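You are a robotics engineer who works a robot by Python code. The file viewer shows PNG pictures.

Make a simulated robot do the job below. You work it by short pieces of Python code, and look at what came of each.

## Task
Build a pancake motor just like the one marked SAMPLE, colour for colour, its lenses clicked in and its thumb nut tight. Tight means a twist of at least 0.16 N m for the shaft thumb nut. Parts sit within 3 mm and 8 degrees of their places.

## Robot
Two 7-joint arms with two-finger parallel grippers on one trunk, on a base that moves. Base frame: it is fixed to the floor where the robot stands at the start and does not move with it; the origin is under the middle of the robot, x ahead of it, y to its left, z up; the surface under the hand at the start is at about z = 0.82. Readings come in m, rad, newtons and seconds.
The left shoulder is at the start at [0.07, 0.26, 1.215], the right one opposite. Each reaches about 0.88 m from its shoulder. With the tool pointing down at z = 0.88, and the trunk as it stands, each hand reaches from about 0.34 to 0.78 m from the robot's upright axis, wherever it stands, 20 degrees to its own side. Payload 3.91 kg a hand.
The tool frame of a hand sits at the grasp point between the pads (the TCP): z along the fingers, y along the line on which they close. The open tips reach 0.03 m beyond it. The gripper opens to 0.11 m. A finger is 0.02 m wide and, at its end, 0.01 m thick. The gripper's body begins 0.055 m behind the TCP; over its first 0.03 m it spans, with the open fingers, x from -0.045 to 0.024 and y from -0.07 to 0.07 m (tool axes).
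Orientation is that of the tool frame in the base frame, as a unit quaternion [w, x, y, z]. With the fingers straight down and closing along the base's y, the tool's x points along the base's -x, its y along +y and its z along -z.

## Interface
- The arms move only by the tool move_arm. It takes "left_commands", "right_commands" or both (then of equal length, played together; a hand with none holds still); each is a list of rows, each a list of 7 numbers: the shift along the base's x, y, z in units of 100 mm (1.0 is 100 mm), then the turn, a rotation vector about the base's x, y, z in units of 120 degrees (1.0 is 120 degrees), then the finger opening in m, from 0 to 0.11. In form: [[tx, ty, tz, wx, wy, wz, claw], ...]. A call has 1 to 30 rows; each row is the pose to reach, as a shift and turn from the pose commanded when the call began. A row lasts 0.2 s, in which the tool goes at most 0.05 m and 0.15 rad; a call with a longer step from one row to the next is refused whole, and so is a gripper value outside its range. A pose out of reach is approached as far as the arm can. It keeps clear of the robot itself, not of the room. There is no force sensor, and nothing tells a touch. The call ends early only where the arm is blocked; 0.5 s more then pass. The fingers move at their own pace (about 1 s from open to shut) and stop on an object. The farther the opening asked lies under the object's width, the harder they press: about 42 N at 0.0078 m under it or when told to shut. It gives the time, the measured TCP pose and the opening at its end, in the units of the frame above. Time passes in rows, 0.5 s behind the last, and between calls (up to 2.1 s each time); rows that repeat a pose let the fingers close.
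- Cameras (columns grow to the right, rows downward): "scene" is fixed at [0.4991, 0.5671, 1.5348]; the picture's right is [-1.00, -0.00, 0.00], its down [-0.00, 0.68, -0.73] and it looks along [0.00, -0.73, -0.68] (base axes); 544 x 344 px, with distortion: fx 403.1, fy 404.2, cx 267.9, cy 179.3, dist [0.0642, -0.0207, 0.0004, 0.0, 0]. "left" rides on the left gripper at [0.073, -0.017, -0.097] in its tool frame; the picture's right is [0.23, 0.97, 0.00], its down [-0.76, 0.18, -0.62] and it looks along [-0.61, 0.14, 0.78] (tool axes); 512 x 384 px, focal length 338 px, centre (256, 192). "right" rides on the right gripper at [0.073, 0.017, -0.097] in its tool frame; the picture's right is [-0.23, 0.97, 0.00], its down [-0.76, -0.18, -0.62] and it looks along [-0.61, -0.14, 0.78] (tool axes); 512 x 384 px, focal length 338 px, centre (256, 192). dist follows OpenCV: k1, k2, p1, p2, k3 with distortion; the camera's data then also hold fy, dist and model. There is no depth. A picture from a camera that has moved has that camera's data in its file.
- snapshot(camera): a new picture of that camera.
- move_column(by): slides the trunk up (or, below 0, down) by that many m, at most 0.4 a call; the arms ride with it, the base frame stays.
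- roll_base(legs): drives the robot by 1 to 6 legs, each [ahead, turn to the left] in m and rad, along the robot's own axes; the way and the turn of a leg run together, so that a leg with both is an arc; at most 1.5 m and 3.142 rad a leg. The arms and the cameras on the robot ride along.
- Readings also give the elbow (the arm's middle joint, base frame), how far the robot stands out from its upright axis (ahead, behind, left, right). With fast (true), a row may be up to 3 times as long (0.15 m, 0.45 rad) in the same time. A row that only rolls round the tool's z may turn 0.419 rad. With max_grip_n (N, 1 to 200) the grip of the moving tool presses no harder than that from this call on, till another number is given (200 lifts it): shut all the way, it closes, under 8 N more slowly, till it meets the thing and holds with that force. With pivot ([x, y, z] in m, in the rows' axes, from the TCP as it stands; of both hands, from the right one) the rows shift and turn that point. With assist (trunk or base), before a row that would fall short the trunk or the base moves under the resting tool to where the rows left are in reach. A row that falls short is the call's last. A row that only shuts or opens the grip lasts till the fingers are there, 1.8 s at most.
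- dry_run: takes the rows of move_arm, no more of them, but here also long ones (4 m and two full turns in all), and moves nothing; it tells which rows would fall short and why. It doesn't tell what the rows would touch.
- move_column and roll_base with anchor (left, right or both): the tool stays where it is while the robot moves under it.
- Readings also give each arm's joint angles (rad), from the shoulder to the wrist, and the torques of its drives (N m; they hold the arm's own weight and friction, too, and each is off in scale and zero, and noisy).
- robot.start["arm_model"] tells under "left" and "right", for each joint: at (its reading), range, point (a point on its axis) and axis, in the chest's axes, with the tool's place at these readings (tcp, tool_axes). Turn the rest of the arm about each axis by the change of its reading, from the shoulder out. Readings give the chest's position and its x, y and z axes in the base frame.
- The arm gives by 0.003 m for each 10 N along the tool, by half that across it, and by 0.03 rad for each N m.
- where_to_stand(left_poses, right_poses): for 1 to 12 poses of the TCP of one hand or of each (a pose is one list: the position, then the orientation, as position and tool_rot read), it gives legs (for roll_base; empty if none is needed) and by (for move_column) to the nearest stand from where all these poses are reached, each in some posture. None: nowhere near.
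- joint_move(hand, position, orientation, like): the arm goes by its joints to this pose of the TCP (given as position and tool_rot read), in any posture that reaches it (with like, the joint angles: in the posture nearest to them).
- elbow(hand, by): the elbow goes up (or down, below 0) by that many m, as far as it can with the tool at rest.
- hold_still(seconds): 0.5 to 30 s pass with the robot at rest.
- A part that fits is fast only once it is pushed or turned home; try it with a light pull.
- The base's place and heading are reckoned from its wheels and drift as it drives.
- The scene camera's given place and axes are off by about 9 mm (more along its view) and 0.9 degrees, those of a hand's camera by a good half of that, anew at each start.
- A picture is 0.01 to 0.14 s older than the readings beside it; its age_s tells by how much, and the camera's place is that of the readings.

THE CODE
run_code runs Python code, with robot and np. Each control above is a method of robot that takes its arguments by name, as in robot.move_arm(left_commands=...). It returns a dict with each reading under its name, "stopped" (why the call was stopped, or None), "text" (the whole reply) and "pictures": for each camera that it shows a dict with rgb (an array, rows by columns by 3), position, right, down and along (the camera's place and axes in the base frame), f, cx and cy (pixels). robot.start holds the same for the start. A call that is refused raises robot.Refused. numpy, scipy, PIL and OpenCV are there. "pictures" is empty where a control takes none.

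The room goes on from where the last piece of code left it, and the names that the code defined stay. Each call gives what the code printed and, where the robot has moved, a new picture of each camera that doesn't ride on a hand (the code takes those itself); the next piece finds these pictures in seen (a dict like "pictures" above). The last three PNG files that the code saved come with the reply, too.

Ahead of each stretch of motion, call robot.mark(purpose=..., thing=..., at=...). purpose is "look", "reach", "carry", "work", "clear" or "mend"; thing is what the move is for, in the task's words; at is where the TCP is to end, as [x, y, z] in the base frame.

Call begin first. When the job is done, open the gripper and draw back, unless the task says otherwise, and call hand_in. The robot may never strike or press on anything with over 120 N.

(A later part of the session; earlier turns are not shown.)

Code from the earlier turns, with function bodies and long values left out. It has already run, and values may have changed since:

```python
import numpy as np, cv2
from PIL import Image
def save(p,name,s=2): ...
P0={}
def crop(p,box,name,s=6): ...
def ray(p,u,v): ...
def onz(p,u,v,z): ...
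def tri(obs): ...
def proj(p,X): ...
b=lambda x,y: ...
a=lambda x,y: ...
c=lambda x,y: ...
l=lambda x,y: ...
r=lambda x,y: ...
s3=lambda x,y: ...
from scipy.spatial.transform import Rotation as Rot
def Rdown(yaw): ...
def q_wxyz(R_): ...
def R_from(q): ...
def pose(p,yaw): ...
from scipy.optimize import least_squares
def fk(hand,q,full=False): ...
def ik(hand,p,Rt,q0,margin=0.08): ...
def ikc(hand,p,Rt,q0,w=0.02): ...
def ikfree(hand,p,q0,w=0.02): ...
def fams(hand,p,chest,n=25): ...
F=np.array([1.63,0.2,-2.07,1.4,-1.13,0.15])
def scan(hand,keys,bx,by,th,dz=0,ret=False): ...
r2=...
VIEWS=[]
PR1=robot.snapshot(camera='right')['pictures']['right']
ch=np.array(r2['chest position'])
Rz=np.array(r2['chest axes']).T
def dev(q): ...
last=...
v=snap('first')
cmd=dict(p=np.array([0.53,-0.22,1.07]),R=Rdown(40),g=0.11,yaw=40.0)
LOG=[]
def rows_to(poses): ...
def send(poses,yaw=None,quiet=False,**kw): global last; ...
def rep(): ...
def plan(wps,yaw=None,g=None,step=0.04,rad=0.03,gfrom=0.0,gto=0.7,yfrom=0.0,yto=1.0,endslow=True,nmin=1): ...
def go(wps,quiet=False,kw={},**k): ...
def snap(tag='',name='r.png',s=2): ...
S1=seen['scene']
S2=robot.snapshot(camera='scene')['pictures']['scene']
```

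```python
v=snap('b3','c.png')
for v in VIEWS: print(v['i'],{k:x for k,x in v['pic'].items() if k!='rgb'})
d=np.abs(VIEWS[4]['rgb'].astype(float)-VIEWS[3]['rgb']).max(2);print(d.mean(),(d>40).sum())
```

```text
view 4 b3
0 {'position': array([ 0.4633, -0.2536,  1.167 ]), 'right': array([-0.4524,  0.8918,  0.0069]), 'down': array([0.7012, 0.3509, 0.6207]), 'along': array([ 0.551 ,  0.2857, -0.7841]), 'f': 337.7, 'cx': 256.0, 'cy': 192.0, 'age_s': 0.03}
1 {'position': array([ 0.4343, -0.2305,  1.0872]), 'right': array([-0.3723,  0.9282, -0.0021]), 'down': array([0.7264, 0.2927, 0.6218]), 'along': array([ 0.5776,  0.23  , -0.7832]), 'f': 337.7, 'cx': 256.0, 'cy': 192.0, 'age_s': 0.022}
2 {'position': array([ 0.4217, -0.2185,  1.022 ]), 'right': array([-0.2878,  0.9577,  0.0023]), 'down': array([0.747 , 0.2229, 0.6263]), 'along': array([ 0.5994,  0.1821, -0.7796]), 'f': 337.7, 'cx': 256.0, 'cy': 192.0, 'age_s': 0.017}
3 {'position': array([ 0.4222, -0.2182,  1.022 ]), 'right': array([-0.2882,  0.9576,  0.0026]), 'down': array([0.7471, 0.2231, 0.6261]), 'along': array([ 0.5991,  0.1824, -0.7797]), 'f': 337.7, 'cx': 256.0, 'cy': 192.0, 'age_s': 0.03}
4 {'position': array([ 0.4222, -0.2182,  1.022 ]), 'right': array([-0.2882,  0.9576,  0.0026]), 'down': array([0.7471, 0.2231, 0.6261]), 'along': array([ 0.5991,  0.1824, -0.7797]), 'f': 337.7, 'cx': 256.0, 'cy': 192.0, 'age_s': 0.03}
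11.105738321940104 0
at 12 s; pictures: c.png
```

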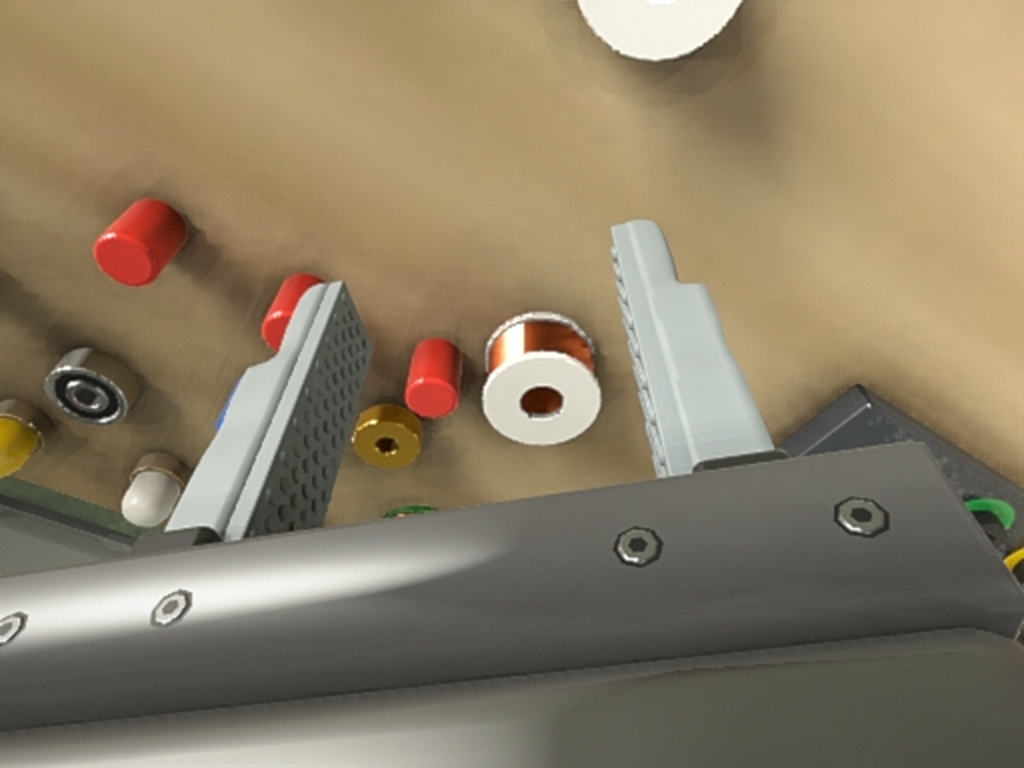

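```python
from scipy.ndimage import map_coordinates, gaussian_filter
CAL=dict(dr=np.zeros(3),dt=np.zeros(3),f=337.7)
def nomcam(v):
    p=v['pic']; M=np.array([p['right'],p['down'],p['along']]).T
    U,_,Vt=np.linalg.svd(M); return np.array(p['position'],float),U@Vt
def rv(x): return cv2.Rodrigues(np.array(x,float))[0]
def cam(v,cal=None,eps=None):
    cal=cal or CAL
    C,M=nomcam(v)
    if eps is None: eps=v.get('eps',np.zeros(6))
    Ct=C+M@cal['dt']; Mt=M@rv(cal['dr'])
    E=rv(eps[3:]); tc=C+M@TCPinCam
    return tc+E@(Ct-tc)+eps[:3], E@Mt, cal['f']
# nominal mount from readings
def toolpose_rd(rd): return np.array(rd['right_position']),R_from(rd['right_tool_rot']).as_matrix()
ms=[];mt=[]
for C_,M_,(P_,A_) in [(*nomcam(v),toolpose_rd(v['rd'])) for v in VIEWS[:3]]+[(*nomcam(dict(pic=P0['right'])),toolpose_rd(robot.start)),(*nomcam(dict(pic=PR1)),toolpose_rd(r2))]:
    ms.append(A_.T@M_); mt.append(A_.T@(C_-P_)); print(mt[-1],Rot.from_matrix(ms[-1]).as_rotvec())
MOUNT_R=Rot.from_matrix(ms).mean().as_matrix(); MOUNT_t=np.mean(mt,0); TCPinCam=-MOUNT_R.T@MOUNT_t
print(MOUNT_R,MOUNT_t)
def toolpose(v,useeps=True):
    C,M=nomcam(v); P=C+M@TCPinCam; A=M@MOUNT_R.T
    e=v.get('eps',np.zeros(6)) if useeps else np.zeros(6)
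    return P+e[:3],rv(e[3:])@A
def pj(cm,X):
    C,M,f=cm; q=(np.asarray(X)-C)@M
    return np.stack([256+f*q[...,0]/q[...,2],192+f*q[...,1]/q[...,2]],-1)
def bp(cm,uv,z):
    C,M,f=cm; uv=np.asarray(uv,float)
    d=np.stack([(uv[...,0]-256)/f,(uv[...,1]-192)/f,np.ones(uv.shape[:-1])],-1)@M.T
    return C+d*((z-C[2])/d[...,2])[...,None]
def tri2(obs):
    A=np.zeros((3,3));b_=np.zeros(3);rs=[]
    for i,u,w in obs:
        cm=cam(VIEWS[i]); d=bp(cm,[u,w],0.0)-cm[0]; d/=np.linalg.norm(d); rs.append((cm[0],d))
        M=np.eye(3)-np.outer(d,d);A+=M;b_+=M@cm[0]
    X=np.linalg.solve(A,b_); return X,np.array([np.linalg.norm(np.cross(X-o,d)) for o,d in rs])*1000
o0=lambda x,y:(0,x/3-.33,y/3-.33);o1=lambda x,y:(1,x/2-.25,y/2-.25);o3=lambda x,y:(3,x/2-.25,y/2-.25)
T={'red1':[o0(765,254),o1(459,278),o3(432,397)],'red3':[o0(501,22),o1(223,127),o3(124,258)],'nut':[o0(691,319),o1(410,326),o3(386,445)],'bear':[o0(371,199),o1(154,258),o3(83,397)],
'red2':[o0(641,147),o1(349,208)],'blue1':[o0(251,40),o1(37,157)],'G1':[o0(678,503),o1(418,455)],'W1old':[o0(887,31),o1(532,110)],'lensY':[o0(248,255),o1(68,306)]}
for k,o in T.items(): print(k,*tri2(o))
```

```text
[ 0.0722  0.017  -0.0963] [-0.4813 -0.6004  1.7217]
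[ 0.0734  0.0177 -0.0981] [-0.4761 -0.599   1.7231]
[ 0.0742  0.0164 -0.0976] [-0.4799 -0.6021  1.727 ]
[ 0.0724  0.0174 -0.0952] [-0.4759 -0.6048  1.7208]
[ 0.0751  0.017  -0.0968] [-0.4795 -0.6016  1.7211]
[[-0.2261 -0.7621 -0.6067]
 [ 0.9741 -0.1772 -0.1405]
 [-0.0004 -0.6228  0.7824]] [ 0.0735  0.0171 -0.0968]
red1 [ 0.5698 -0.2001  0.8468] [2.1044 0.962  1.6219]
red3 [ 0.5423 -0.2953  0.8502] [2.2573 0.9595 1.5063]
nut [ 0.6042 -0.2111  0.8392] [1.9336 0.7087 1.321 ]
bear [ 0.613  -0.3183  0.8377] [1.9618 1.1238 1.0397]
red2 [ 0.5586 -0.2475  0.8429] [1.5397 1.5397]
blue1 [ 0.5813 -0.3577  0.8439] [1.3155 1.3155]
G1 [ 0.6723 -0.1852  0.8455] [1.2895 1.2895]
W1old [ 0.4973 -0.1976  0.8486] [1.1629 1.1629]
lensY [ 0.6481 -0.349   0.8408] [1.4742 1.4742]
at 12 s; pictures: none, as the robot has not moved
```

```python
def circ(c,th): return np.stack([c[0]+c[3]*np.cos(th),c[1]+c[3]*np.sin(th),c[2]+0*th],-1)
def img(v):
    if 'f32' not in v: v['f32']=gaussian_filter(v['rgb'].astype(np.float32),(0.5,0.5,0))
    return v['f32']
def samp(im,uv,order=1):
    return np.stack([map_coordinates(im[...,k],[uv[...,1],uv[...,0]],order=order,mode='nearest') for k in range(3)],-1)
def bodymask(uv):  # True where free of gripper body and inside picture
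    u,w=uv[...,0],uv[...,1]
    return (u>2)&(u<509)&(w>2)&(w<np.where(u<462,285-u*(285-220)/462,220+(u-462)*1.6)-3)
def edges(v,c,w=3.0,n=72,cm=None,shift=(0,0),thr=9,inside=None,tol=45,arc=None):
    cm=cm or cam(v); th=np.linspace(0,2*np.pi,n,endpoint=False)
    uv=pj(cm,circ(c,th))+shift; t=pj(cm,circ(c,th+1e-3))+shift-uv; t/=np.linalg.norm(t,axis=1)[:,None]
    nr=np.stack([t[:,1],-t[:,0]],1); ctr=pj(cm,np.array(c[:3]))+shift
    nr*=np.sign(((uv-ctr)*nr).sum(1))[:,None]
    s=np.arange(-w-1,w+1.01,0.25); im=img(v)
    pr=sum(samp(im,uv[:,None]+s[None,:,None]*nr[:,None]+k*t[:,None]) for k in(-0.7,0,0.7))/3
    g=np.linalg.norm(pr[:,4:]-pr[:,:-4],axis=2); sg=s[2:-2]
    gw=g*np.exp(-0.5*(sg/(w*1.2))**2)
    j=gw[:,2:-2].argmax(1)+2; I=np.arange(n)
    idx=np.clip(j[:,None]+np.arange(-4,5),0,len(sg)-1); gg=g[I[:,None],idx]; gg=np.maximum(gg-0.5*g[I,j][:,None],0)
    off=(gg*sg[idx]).sum(1)/np.maximum(gg.sum(1),1e-6)
    E=uv+off[:,None]*nr
    ok=(g[I,j]>thr)&(j>2)&(j<len(sg)-3)&bodymask(E)
    if 'mask' in v: ok&=~v['mask'][np.clip(E[:,1].round().astype(int),0,383),np.clip(E[:,0].round().astype(int),0,511)]
    if tol and ok.sum()>4:
        ci=samp(im,E-2.0*nr); ref=np.median(ci[ok],0) if inside is None else np.array(inside)
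        ok&=np.linalg.norm(ci-ref,axis=1)<tol
    if arc is not None:  # keep by image normal direction: (angle deg, half width)
        a_=np.degrees(np.arctan2(nr[:,1],nr[:,0])); ok&=np.abs((a_-arc[0]+180)%360-180)<arc[1]
    return E[ok]
def coarse(v,c,rng_=10,cm=None):
    cm=cm or cam(v); th=np.linspace(0,2*np.pi,40,endpoint=False)
    uv=pj(cm,circ(c,th)); ctr=uv.mean(0); nr=uv-ctr; nr/=np.linalg.norm(nr,axis=1)[:,None]
    g=np.arange(-rng_,rng_+.1,1.0); D=np.stack(np.meshgrid(g,g),-1).reshape(-1,2); im=img(v)
    U=uv[None]+D[:,None]; ci=samp(im,U-1.5*nr); co=samp(im,U+1.5*nr)
    sc=np.sqrt(np.linalg.norm(ci-co,axis=2)).mean(1)-0.5*np.sqrt(np.linalg.norm(ci-np.median(ci,1)[:,None],axis=2)).mean(1)
    return D[sc.argmax()]
def cres(cm,c,E):
    X=bp(cm,E,c[2]); d=X[:,:2]-c[:2]; th=np.arctan2(d[:,1],d[:,0])
    U=pj(cm,circ(c,th)); t=pj(cm,circ(c,th+1e-3))-U; t/=np.linalg.norm(t,axis=1)[:,None]
    return (E-U)[:,0]*t[:,1]-(E-U)[:,1]*t[:,0]
def overlay(v,cs,name,box=(0,0,512,300),s=3,Es=None,cm=None,pts3=None):
    cm=cm or cam(v); x0,y0,x1,y1=[int(t) for t in box]
    im=np.array(Image.fromarray(v['rgb']).crop((x0,y0,x1,y1)).resize(((x1-x0)*s,(y1-y0)*s),Image.BICUBIC))
    tr=lambda U:((U+0.5-[x0,y0])*s-0.5)
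    for c in cs:
        U=tr(pj(cm,circ(np.array(c),np.linspace(0,2*np.pi,90))))
        if np.abs(U).max()<1e4: cv2.polylines(im,[(U*16).astype(np.int32)],True,(255,0,255),1,cv2.LINE_AA,4)
    for E in (Es or []):
        for e in tr(E): cv2.circle(im,tuple(int(t) for t in e.round()),1,(0,255,255),-1)
    for X in (pts3 or []):
        U=tr(pj(cm,np.array(X))); cv2.drawMarker(im,tuple(int(t) for t in U.round()),(0,255,255),cv2.MARKER_CROSS,12,1)
    if name: Image.fromarray(im).save(name)
    return im
C={} # circles
C['red1']=np.array([0.5698,-0.2001,0.8468,0.0075]);C['red3']=np.array([0.5423,-0.2953,0.8502,0.0075]);C['red2']=np.array([0.5586,-0.2475,0.845,0.0075])
C['nut']=np.array([0.6042,-0.2111,0.8392,0.0115]);C['blue1']=np.array([0.5813,-0.3577,0.8439,0.0075])
C['G1']=np.array([0.6723,-0.1852,0.8455,0.0185]);C['G1h']=np.array([0.6723,-0.1852,0.8455,0.006])
C['W1old']=np.array([0.4973,-0.1976,0.8486,0.0185]);C['W1oldh']=np.array([0.4973,-0.1976,0.8486,0.006])
C['bear']=np.array([0.613,-0.3183,0.8377,0.009])
C['W1']=np.r_[bp(cam(VIEWS[3]),[270.5,200],0.847),0.0185]
overlay(VIEWS[0],C.values(),'a.png');overlay(VIEWS[1],C.values(),'b.png');overlay(VIEWS[3],C.values(),'c.png')
```

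```text
at 12 s; pictures: a.png, b.png, c.png
```

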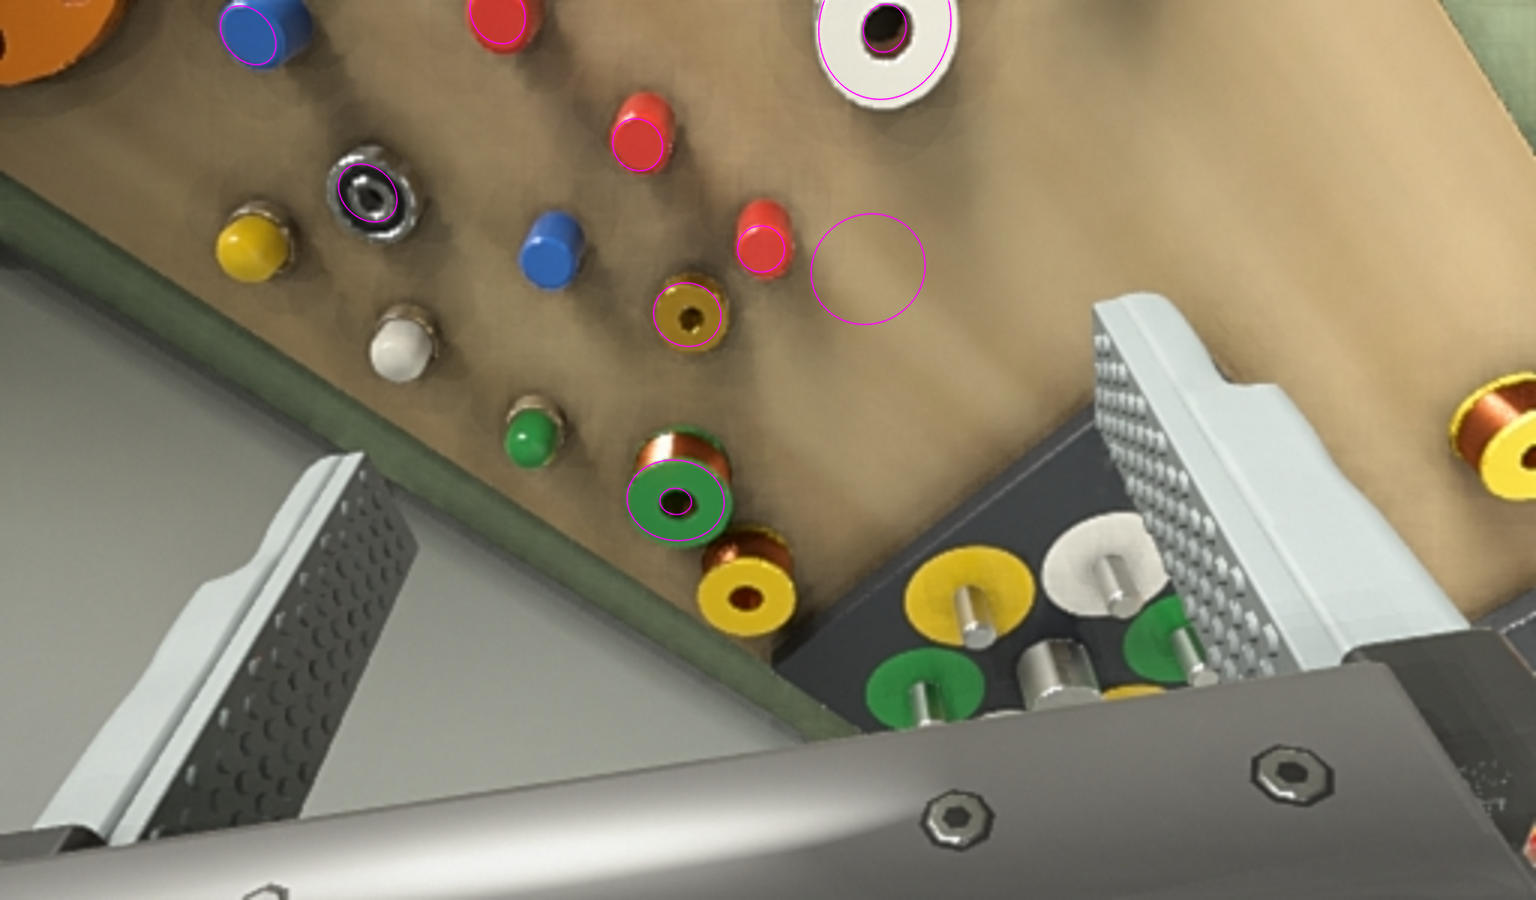

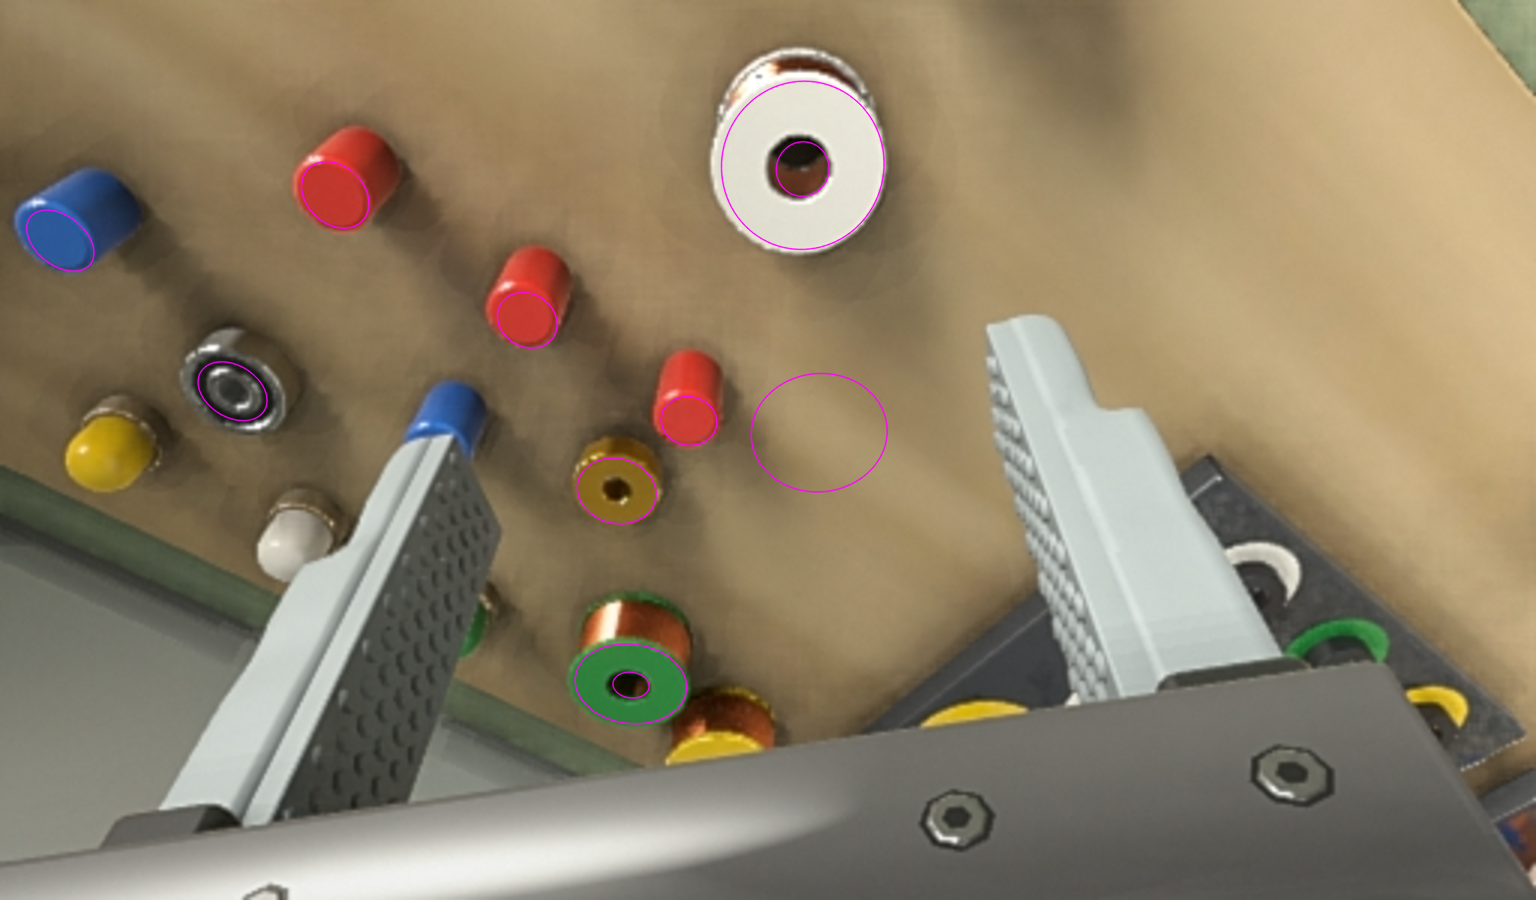

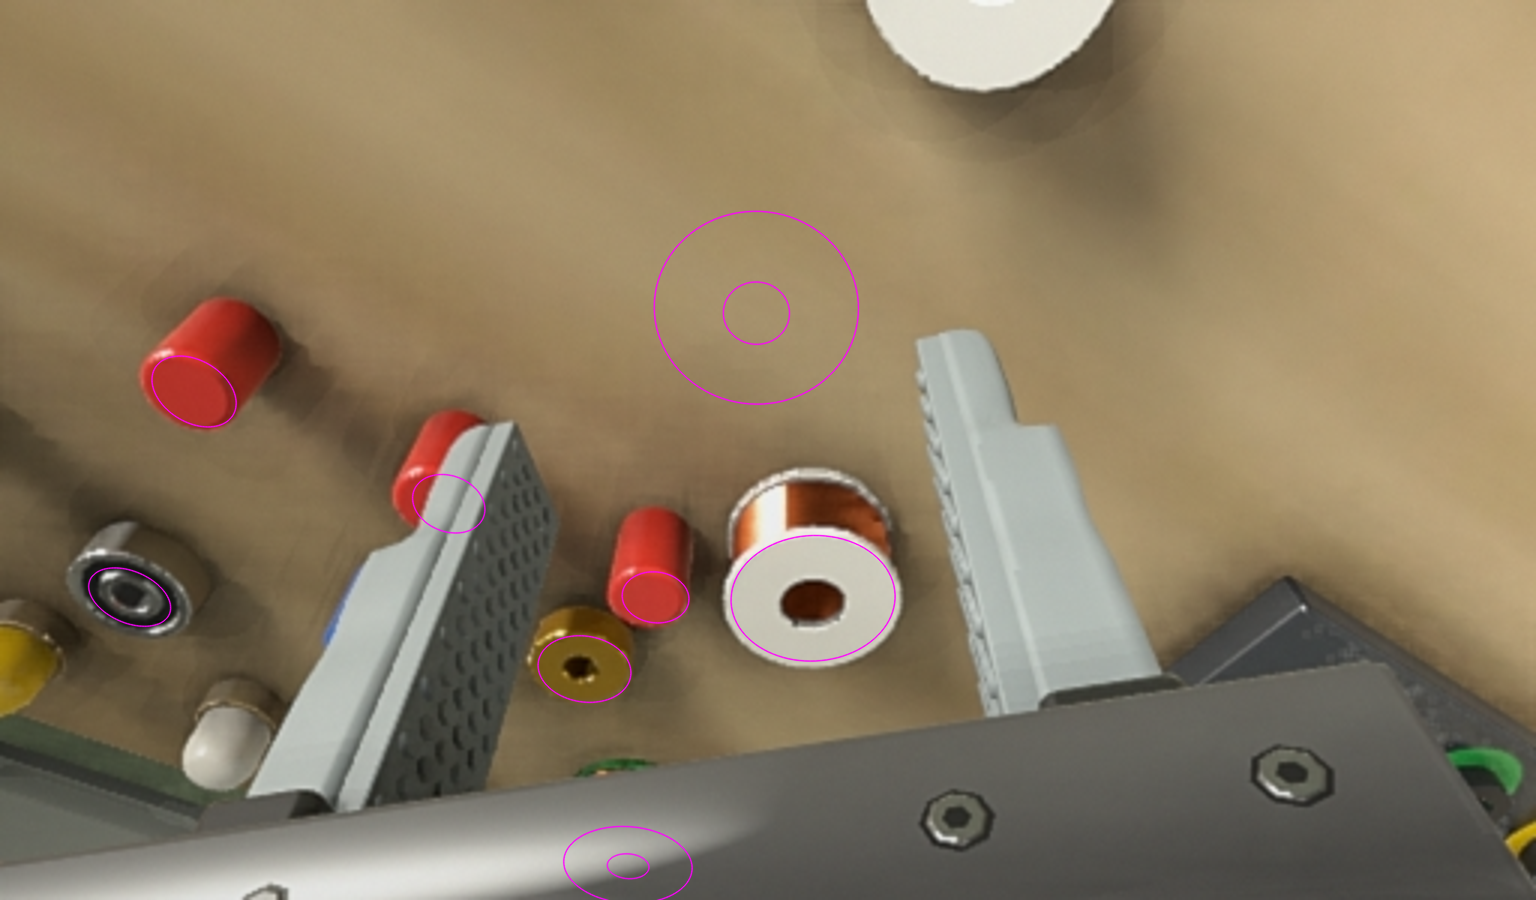

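```python
from scipy.sparse import lil_matrix
PR={}   # parameters
FE={}   # features: name -> dict(keys, fn, side, tol)
def feat(name,x,y,z,r,side=None,tol=45):
    FE[name]=dict(keys=[x,y,z,r],fn=lambda P,k=(x,y,z,r):np.array([P[t] for t in k]),side=side,tol=tol)
def setxy(n,X): PR[n+'.x'],PR[n+'.y']=float(X[0]),float(X[1])
def XY(n): return np.array([PR[n+'.x'],PR[n+'.y']])
def cc(n): return FE[n]['fn'](PR)
PR.update(zmat=0.822,coil_z=0.847,coil_r=0.020,coil_h=0.007,mag_z=0.847,mag_r=0.009,nut_z=0.838,nut_r=0.012,bear_z=0.836,bear_r=0.013,bear_r2=0.010,mag_z0=0.823,coil_z0=0.823)
def addcoil(n,X):
    setxy(n,X); feat(n,n+'.x',n+'.y','coil_z','coil_r',side=('top',115)); feat(n+'h',n+'.x',n+'.y','coil_z','coil_h',tol=0); feat(n+'b',n+'.x',n+'.y','coil_z0','coil_r',side=('bot',70),tol=0)
def addmag(n,X):
    setxy(n,X); feat(n,n+'.x',n+'.y','mag_z','mag_r',side=('top',85),tol=60); feat(n+'b',n+'.x',n+'.y','mag_z0','mag_r',side=('bot',85),tol=70)
for n in ['G1','W1old','W1']: addcoil(n,C[n])
addcoil('Y1',bp(cam(VIEWS[0]),[248.3,198.7],0.847))
for n in ['red1','red2','red3','blue1']: addmag(n,C[n])
addmag('blue2',bp(cam(VIEWS[0]),[182.5,87.3],0.847))
setxy('nut',C['nut']);feat('nut','nut.x','nut.y','nut_z','nut_r',side=('top',90),tol=60)
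setxy('bear',C['bear']);feat('bear','bear.x','bear.y','bear_z','bear_r',side=('top',90),tol=0)
def arcof(v,n,cm=None):
    s=FE[n]['side']
    if s is None: return None
    cm=cm or cam(v); c_=cc(n); d=pj(cm,c_[:3]+[0,0,0.001])-pj(cm,c_[:3]); a_=np.degrees(np.arctan2(d[1],d[0]))
    return (a_ if s[0]=='top' else a_+180,s[1])
OBS={}
def measure(i,names,w=3.0,shift=(0,0),minn=8):
    v=VIEWS[i]; cm=cam(v)
    for n in names:
        c_=cc(n); q=(c_[:3]-cm[0])@cm[1]
        if q[2]<0.03: continue
        rp=c_[3]/q[2]*338
        E=edges(v,c_,w=min(w,rp*0.5),n=int(np.clip(rp*3,30,90)),cm=cm,shift=shift,tol=FE[n]['tol'],arc=arcof(v,n,cm))
        if len(E)>=minn: OBS[(i,n)]=E
        else: OBS.pop((i,n),None)
PRIOR={}
def BA(free=None,views=None,cal=True,sp=0.0006,sr=0.002,spx=0.5,verbose=True,freeviews=None,calf=False):
    obs=[(k,E) for k,E in OBS.items() if views is None or k[0] in views]
    vs=sorted({k[0] for k,_ in obs}); fv=vs if freeviews is None else [i for i in vs if i in freeviews]
    used=[]; [used.append(t) for k,_ in obs for t in FE[k[1]]['keys'] if t not in used]
    free=used if free is None else [t for t in free if t in used]
    nk=len(free); nc=7 if cal else 0
    x0=np.r_[[PR[t] for t in free],(np.r_[CAL['dr'],CAL['dt'],CAL['f']/1e3] if cal else []),np.concatenate([VIEWS[i].get('eps',np.zeros(6)) for i in fv]) if fv else []]
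    p0={t:PRIOR.get(t,(PR[t],0.02)) for t in free}
    def un(x):
        P=dict(PR);P.update(zip(free,x[:nk]))
        cl=dict(dr=x[nk:nk+3],dt=x[nk+3:nk+6],f=x[nk+6]*1e3) if cal else CAL
        ep={i:x[nk+nc+6*j:nk+nc+6*j+6] for j,i in enumerate(fv)}
        return P,cl,ep
    wts=[np.sqrt(min(1,12/len(E)))/spx for _,E in obs]; rw=[np.ones(len(E)) for _,E in obs]
    def parts(x):
        P,cl,ep=un(x); cms={i:cam(VIEWS[i],cl,ep.get(i)) for i in vs}
        return [cres(cms[k[0]],FE[k[1]]['fn'](P),E) for k,E in obs]
    def f(x):
        P,cl,ep=un(x); out=[r_*w_*q_ for r_,w_,q_ in zip(parts(x),wts,rw)]
        out.append(np.array([(P[t]-p0[t][0])/p0[t][1] for t in free]))
        if cal: out.append(np.r_[cl['dr']/0.008,(cl['dt']-CALP['dt'])/CALP['sdt'],(cl['f']-337.7)/(2.0 if calf else 0.01)])
        for i in fv: out.append(ep[i]/np.array([sp]*3+[sr]*3))
        return np.concatenate(out)
    m=len(f(x0)); Sp=lil_matrix((m,len(x0)),dtype=int); r0=0
    for k,E in obs:
        cols=[free.index(t) for t in FE[k[1]]['keys'] if t in free]+list(range(nk,nk+nc))
        if k[0] in fv: j=fv.index(k[0]); cols+=list(range(nk+nc+6*j,nk+nc+6*j+6))
        for c_ in cols: Sp[r0:r0+len(E),c_]=1
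        r0+=len(E)
    for j in range(len(x0)): Sp[r0+j,j]=1
    from scipy.optimize._numdiff import approx_derivative, group_columns
    Sp=Sp.tocsc(); gr=group_columns(Sp); x=x0.copy()
    for it in range(6):
        rs=parts(x)
        sc=[3.0,1.5,0.8,0.5,0.5,0.5][it]
        for j,r_ in enumerate(rs): rw[j]=1/np.sqrt(1+(r_/sc)**2)
        J=approx_derivative(f,x,method='2-point',abs_step=1e-7,sparsity=(Sp,gr)); H=(J.T@J).toarray()
        x=x-np.linalg.solve(H,J.T@f(x))
    P,cl,ep=un(x); PR.update(P); CAL.update({k:np.array(t) if k!='f' else float(t) for k,t in cl.items()})
    for i in fv: VIEWS[i]['eps']=ep[i].copy()
    sd=np.sqrt(np.diag(np.linalg.inv(H))); global SD; SD=dict(zip(free,sd))
    rs=parts(x)
    if verbose:
        print('median |res|',np.median(np.abs(np.concatenate(rs))).round(3),'bad:',[(k,round(float(np.median(np.abs(r_))),1)) for (k,_),r_ in zip(obs,rs) if np.median(np.abs(r_))>0.6])
        if cal: print('cal dr',CAL['dr'],'dt(tool axes)',MOUNT_R@CAL['dt'],'f',round(CAL['f'],2),'sd',sd[nk:nk+7])
        if verbose>1 or len(fv)<6:
            for i in fv: print(' eps',i,(ep[i]*1000).round(1))
    return {k:r_ for (k,_),r_ in zip(obs,rs)}
CALP=dict(dt=np.zeros(3),sdt=0.003)
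def show(i,name='a.png',box=(0,0,512,300),s=3,extra=[]):
    ks=[k for k in OBS if k[0]==i]
    return overlay(VIEWS[i],[cc(k[1]) for k in ks]+list(extra),name,box,s,[OBS[k] for k in ks])
def pp(*names):
    print('  '.join(f"{t}={PR[t]:.4f}"+(f"±{SD[t]*1000:.1f}" if t in SD else '') for t in PR if any(t.startswith(n) for n in names)))
VIS={0:['G1','G1h','G1b','Y1','Y1h','W1old','W1oldh','red1','red1b','red2','red2b','red3','blue1','blue2','blue2b','nut','bear'],
1:['G1','G1h','G1b','W1old','W1oldh','W1oldb','red1','red1b','red2','red2b','red3','red3b','blue1','blue1b','nut','bear'],
3:['W1','W1h','W1b','red1','red1b','red3','red3b','nut','bear']}
for w in [4,3,2]:
    for i,ns in VIS.items(): measure(i,ns,w=w)
    BA()
pp('coil','mag','nut','bear','W1','red1')
show(0,'a.png');show(1,'b.png');show(3,'c.png');
```

```text
median |res| 0.176 bad: [((0, 'G1b'), 0.9), ((1, 'G1b'), 1.0), ((3, 'W1b'), 1.5), ((3, 'red3b'), 2.6)]
cal dr [-0.005  -0.0047 -0.0111] dt(tool axes) [0.0013 0.0023 0.0002] f 337.7 sd [0.0034 0.0053 0.0061 0.0025 0.0026 0.0027 0.    ]
 eps 0 [-0.4 -0.7 -0.1 -1.7  0.7 -0.1]
 eps 1 [ 0.3  0.2  0.2  0.8 -1.3 -0.5]
 eps 3 [ 0.1  0.4 -0.   0.3 -0.2  0.9]
median |res| 0.156 bad: [((1, 'G1b'), 0.7), ((1, 'W1oldb'), 0.8), ((3, 'W1b'), 1.3)]
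cal dr [-0.0053 -0.0042 -0.0115] dt(tool axes) [0.0015 0.0024 0.0001] f 337.7 sd [0.0033 0.0053 0.0061 0.0025 0.0026 0.0027 0.    ]
 eps 0 [-0.4 -0.7 -0.1 -1.7  0.7  0.1]
 eps 1 [ 0.4  0.2  0.1  0.6 -1.2 -0.2]
 eps 3 [ 0.1  0.5 -0.   0.5 -0.3  0.5]
median |res| 0.148 bad: [((1, 'W1oldb'), 0.8), ((3, 'W1b'), 0.8)]
cal dr [-0.0056 -0.0044 -0.0119] dt(tool axes) [0.0015 0.0026 0.0001] f 337.7 sd [0.0033 0.0053 0.0061 0.0025 0.0026 0.0027 0.    ]
 eps 0 [-0.5 -0.7 -0.1 -1.6  0.7  0.1]
 eps 1 [ 0.4  0.2  0.1  0.4 -1.2 -0.2]
 eps 3 [ 0.1  0.5 -0.   0.5 -0.4  0.4]
coil_z=0.8489±3.2  coil_r=0.0199±0.2  coil_h=0.0071±0.1  mag_z=0.8477±3.1  mag_r=0.0088±0.1  nut_z=0.8381±3.2  nut_r=0.0128±0.2  bear_z=0.8352±3.3  bear_r=0.0106±0.2  bear_r2=0.0100  mag_z0=0.8254±3.2  coil_z0=0.8285±3.3  W1old.x=0.4971±2.5  W1old.y=-0.1987±2.5  W1.x=0.5588±2.6  W1.y=-0.1647±2.6  red1.x=0.5691±2.6  red1.y=-0.2006±2.6  nut.x=0.6047±2.6  nut.y=-0.2108±2.7  bear.x=0.6172±2.9  bear.y=-0.3193±2.8
at 12 s; pictures: a.png, b.png, c.png
```

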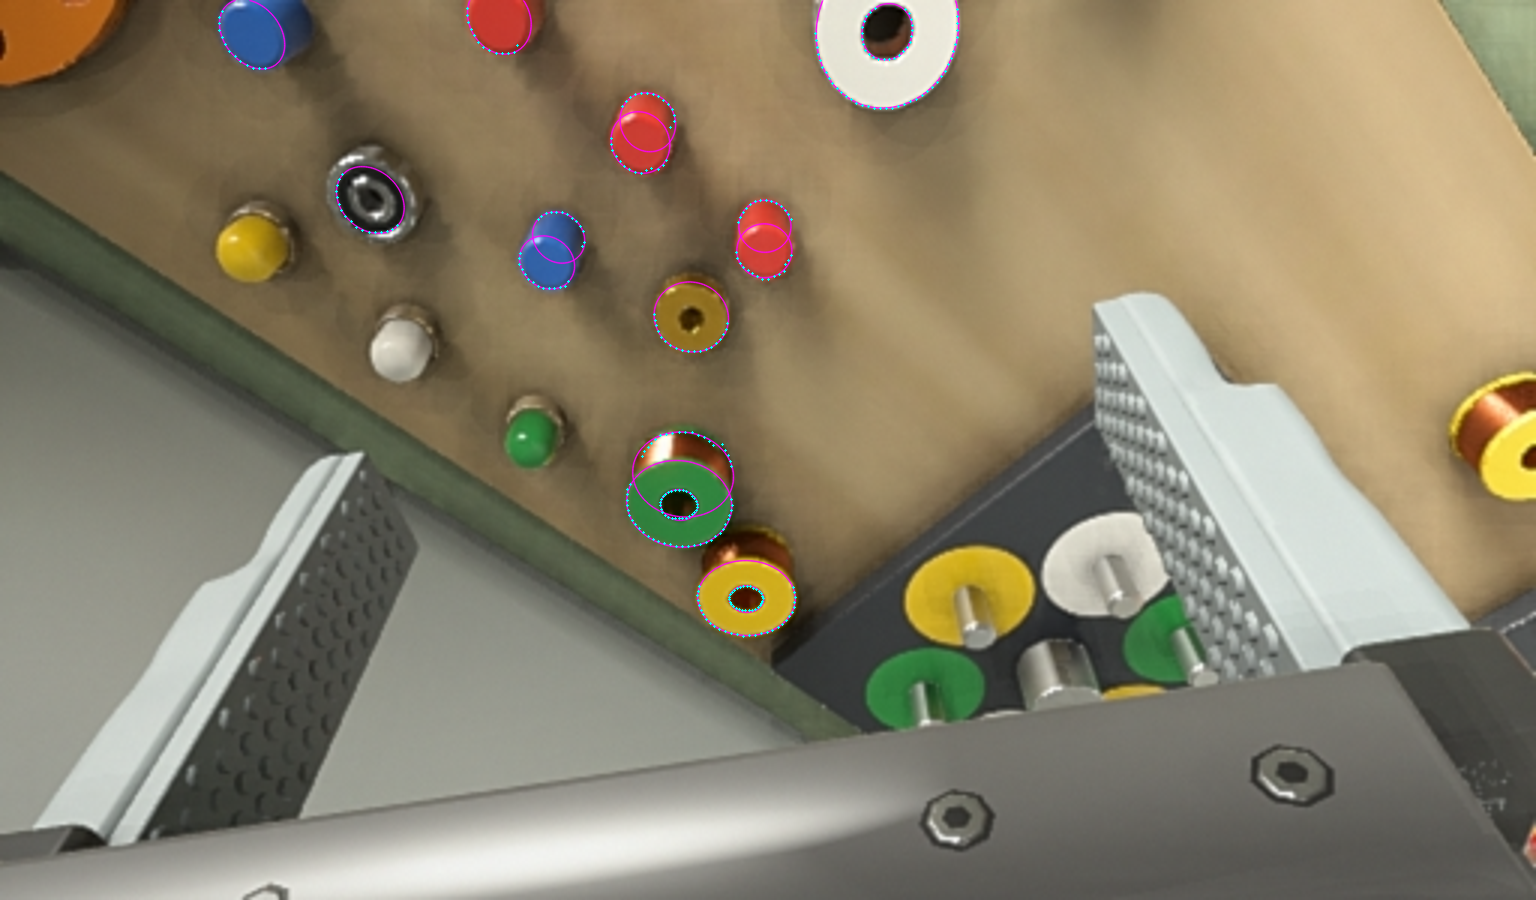

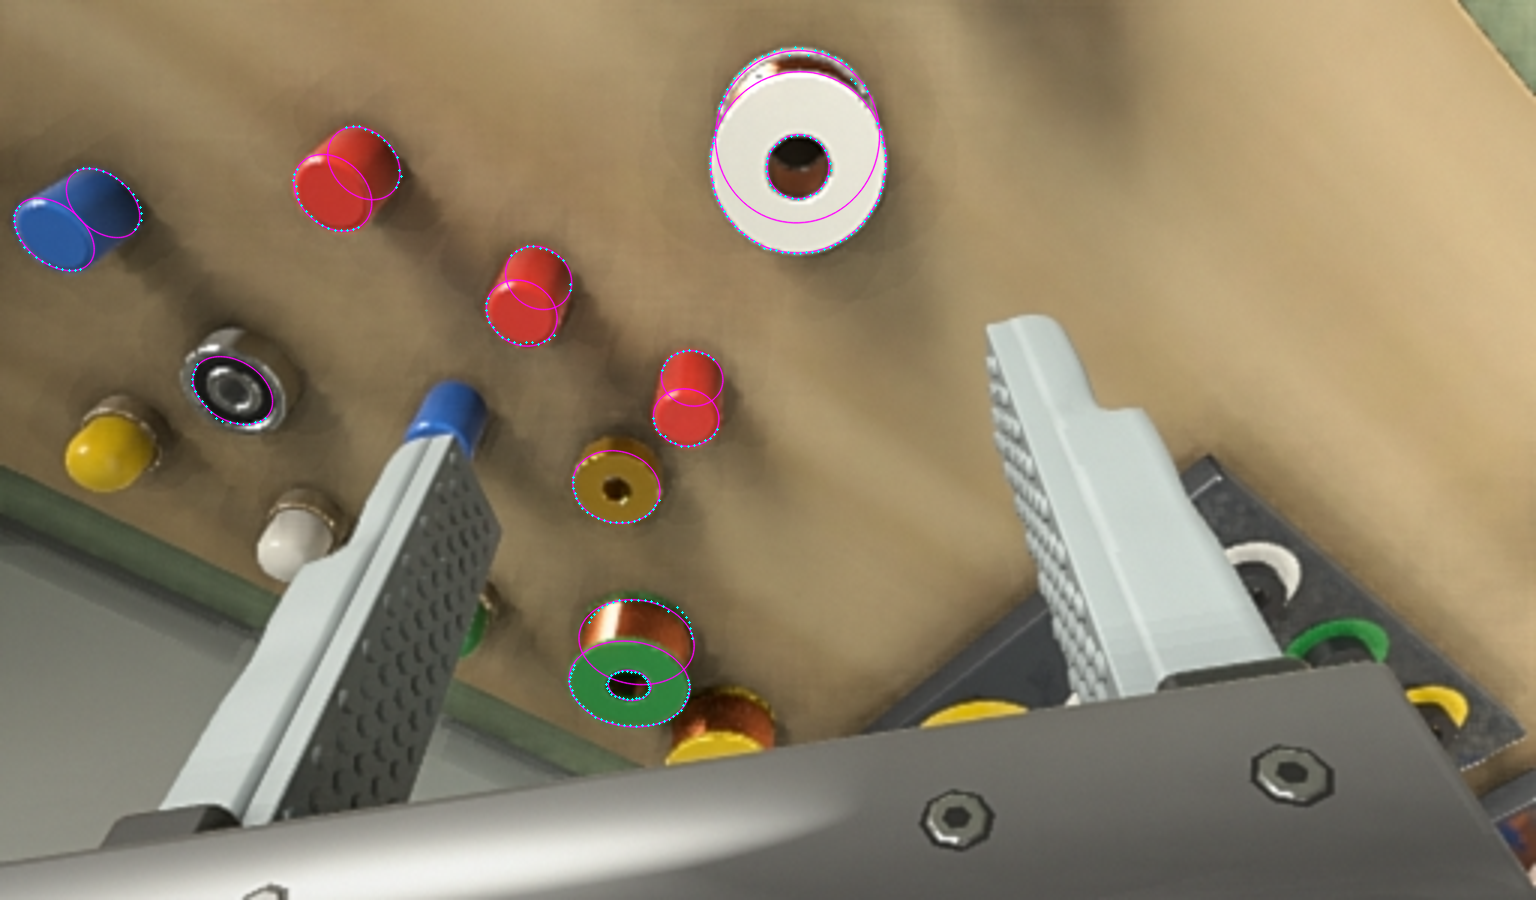

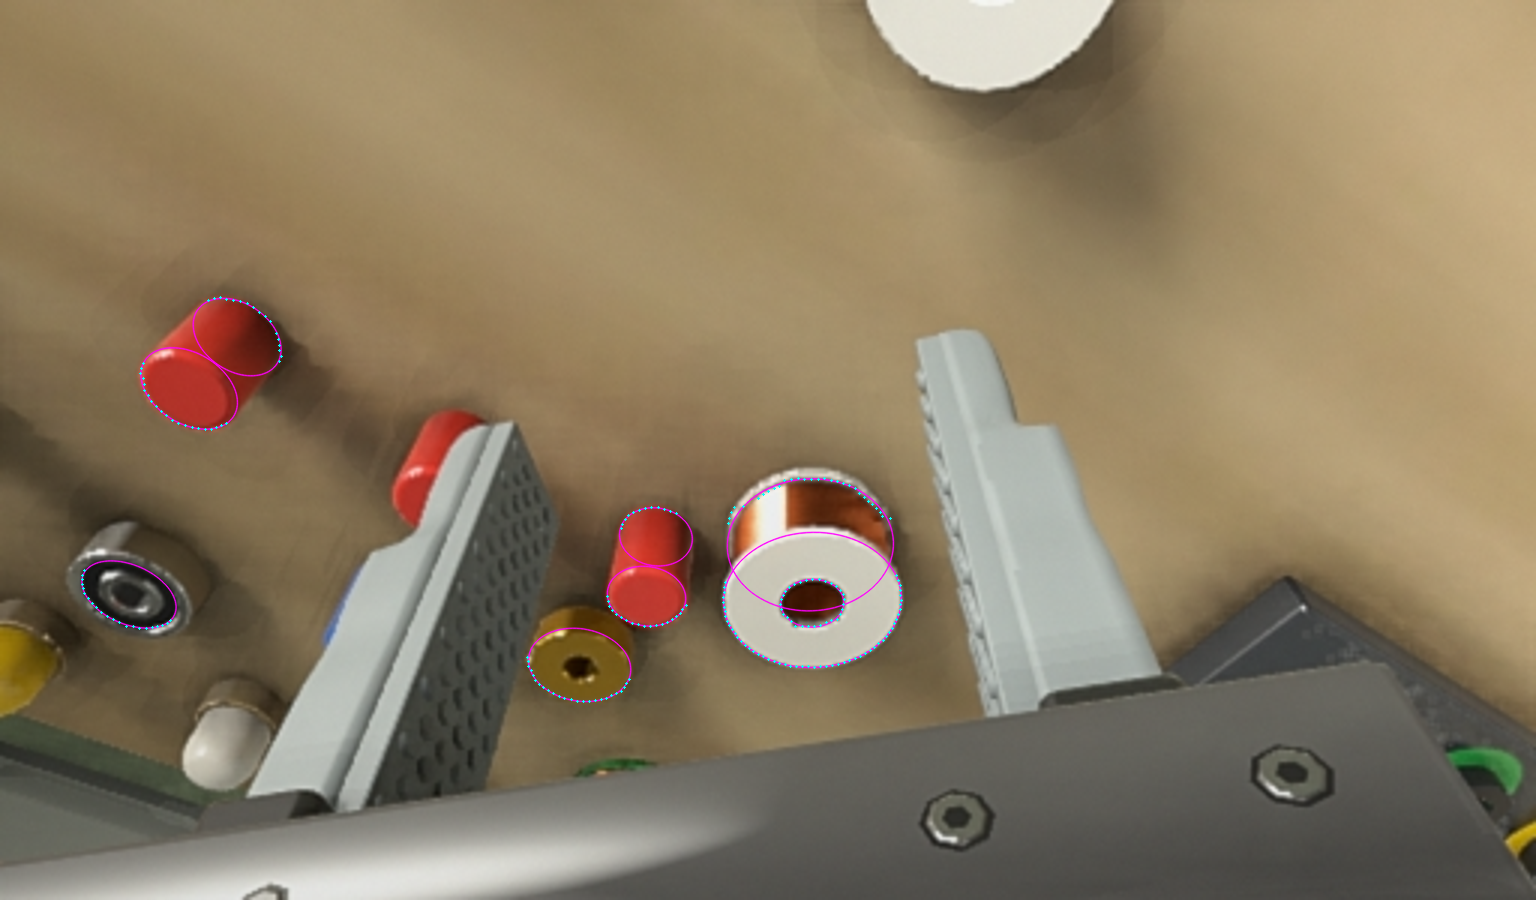

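```python
for k in [k for k in OBS if k[1] in('G1b','W1b','W1oldb')]: OBS.pop(k)
def grid(v,box,s=10,step=5):
    x0,y0,x1,y1=box
    im=np.array(Image.fromarray(v['rgb']).crop(box).resize(((x1-x0)*s,(y1-y0)*s),Image.BICUBIC))
    for x in range(x0,x1):
        if x%step==0:
            X=int((x-x0+0.5)*s); cv2.line(im,(X,0),(X,8),(255,255,0),1)
            if x%10==0: cv2.putText(im,str(x),(X-12,20),0,0.4,(255,255,0),1)
    for y in range(y0,y1):
        if y%step==0:
            Y=int((y-y0+0.5)*s); cv2.line(im,(0,Y),(8,Y),(255,255,0),1)
            if y%10==0: cv2.putText(im,str(y),(10,Y+4),0,0.4,(255,255,0),1)
    return im
rowsI=[]
for i,(lx,ly),(rx,ry) in [(0,(100,140),(350,90)),(1,(125,135),(315,95)),(3,(145,130),(295,100))]:
    rowsI.append(np.vstack([grid(VIEWS[i],(lx,ly,lx+50,ly+55)),grid(VIEWS[i],(rx,ry,rx+50,ry+55))]))
Image.fromarray(np.hstack(rowsI)).save('a.png')
for i,g in [(0,0.1102),(1,0.0799),(3,0.0602)]:
    cmT=(MOUNT_t+MOUNT_R@CAL['dt'],MOUNT_R@rv(CAL['dr']),337.7)
    print(i,[pj(cmT,np.array([x,y*g/2,0.03])).round(1) for y in(-1,1) for x in(0.01,-0.01)])
```

```text
0 [array([126.3, 152.1]), array([145.3, 186.9]), array([383.2, 101.2]), array([382.8, 144.2])]
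1 [array([158.3, 145.7]), array([175.1, 181.6]), array([344.3, 108.9]), array([347. , 150.6])]
3 [array([179.6, 141.5]), array([194.9, 178. ]), array([319.6, 113.8]), array([324.4, 154.7])]
at 12 s; pictures: a.png
```

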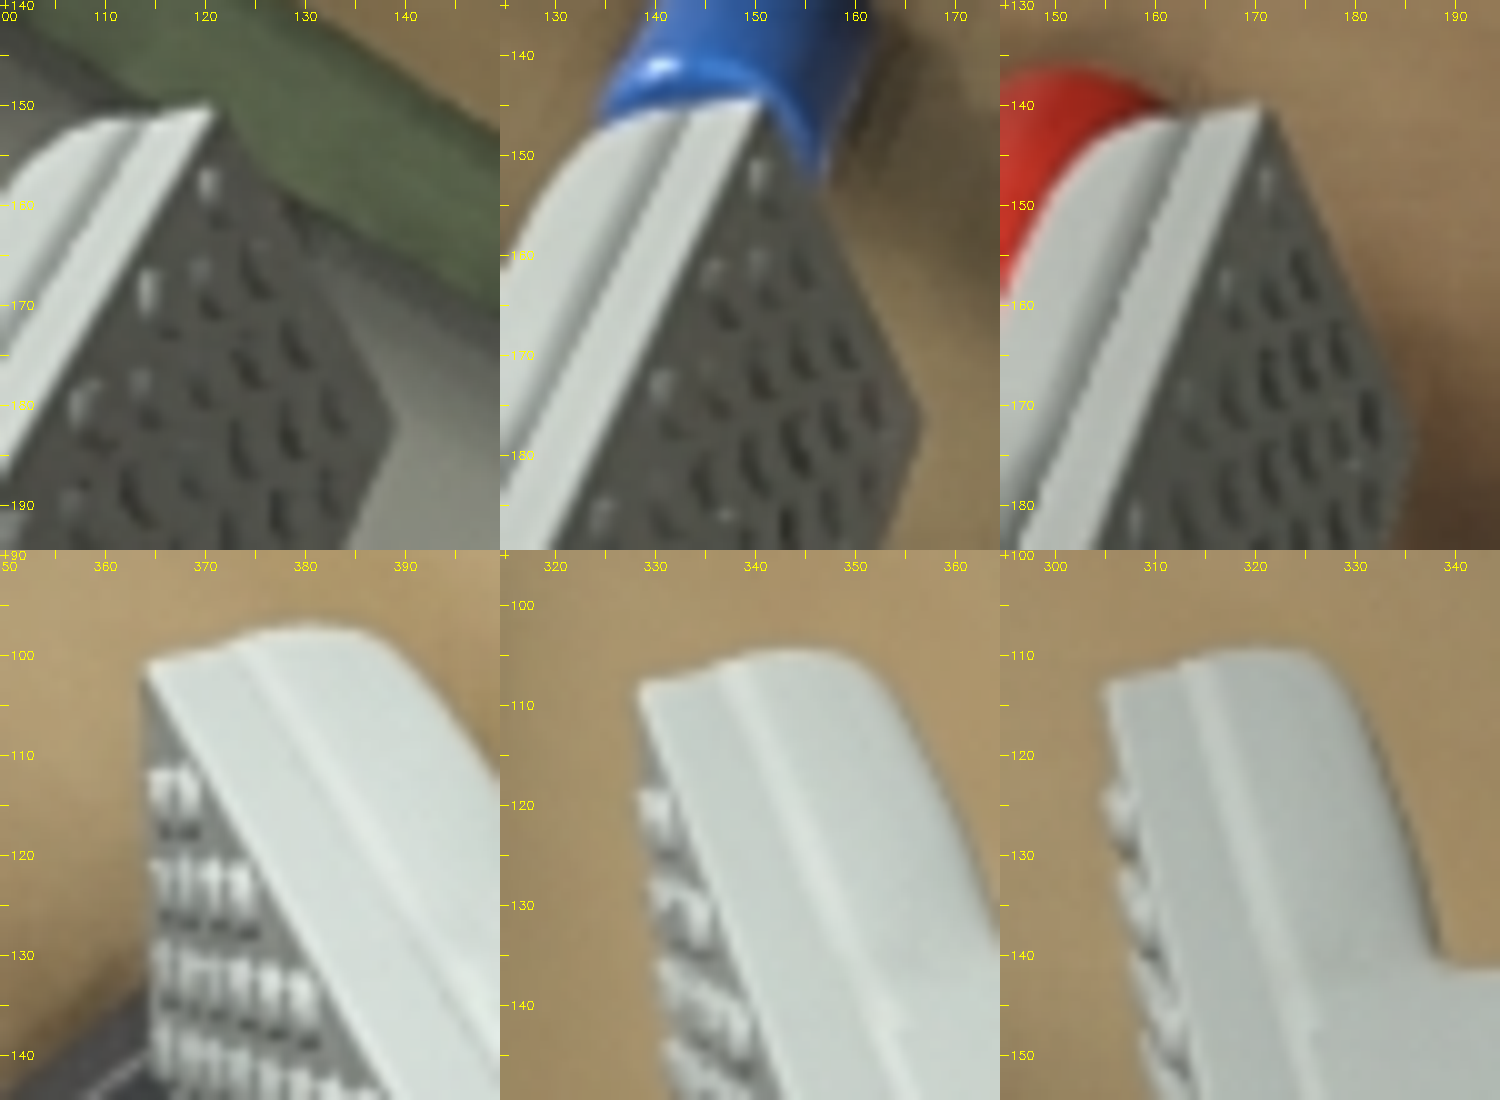

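```python
FT=[(0.1102,-1,1,121.3,150.0),(0.1102,-1,-1,139.3,181.7),(0.1102,1,1,363.7,100.7),(0.0799,-1,1,151.0,143.9),(0.0799,-1,-1,166.9,176.8),(0.0799,1,1,328.2,107.8),(0.0602,-1,1,170.9,139.8),(0.0602,-1,-1,185.8,173),(0.0602,1,1,304.8,112.6)]
def fitfing(dr=None):
    def f(x):
        d=x[5:8] 
        cmT=(MOUNT_t,MOUNT_R@rv(d),CAL['f'])
        r_=[pj(cmT,np.array([x[0]+sx*x[3],x[1]+sy*(g/2+x[4]),x[2]]))-[u,w] for g,sy,sx,u,w in FT]
        return np.r_[np.ravel(r_)/0.3,(d-CAL['dr'])/0.004]
    s=least_squares(f,np.r_[0,0,0.03,0.01,0,CAL['dr']],x_scale=0.001)
    print('tip centre (nominal camera origin)',s.x[:3],'halfwidth',s.x[3],'gap off',s.x[4],'dr',s.x[5:],'res',np.abs(s.fun).max()*0.3,'sd',np.sqrt(np.diag(np.linalg.inv(s.jac.T@s.jac))))
    return s.x
xf=fitfing()
```

```text
tip centre (nominal camera origin) [-0.0043 -0.009   0.0393] halfwidth 0.009688591348566533 gap off 0.0009795077392147943 dr [-0.0061 -0.0057 -0.0088] res 0.35279045712479734 sd [0.0007 0.0006 0.0007 0.0001 0.0002 0.0038 0.0035 0.0014]
at 12 s; pictures: none, as the robot has not moved
```

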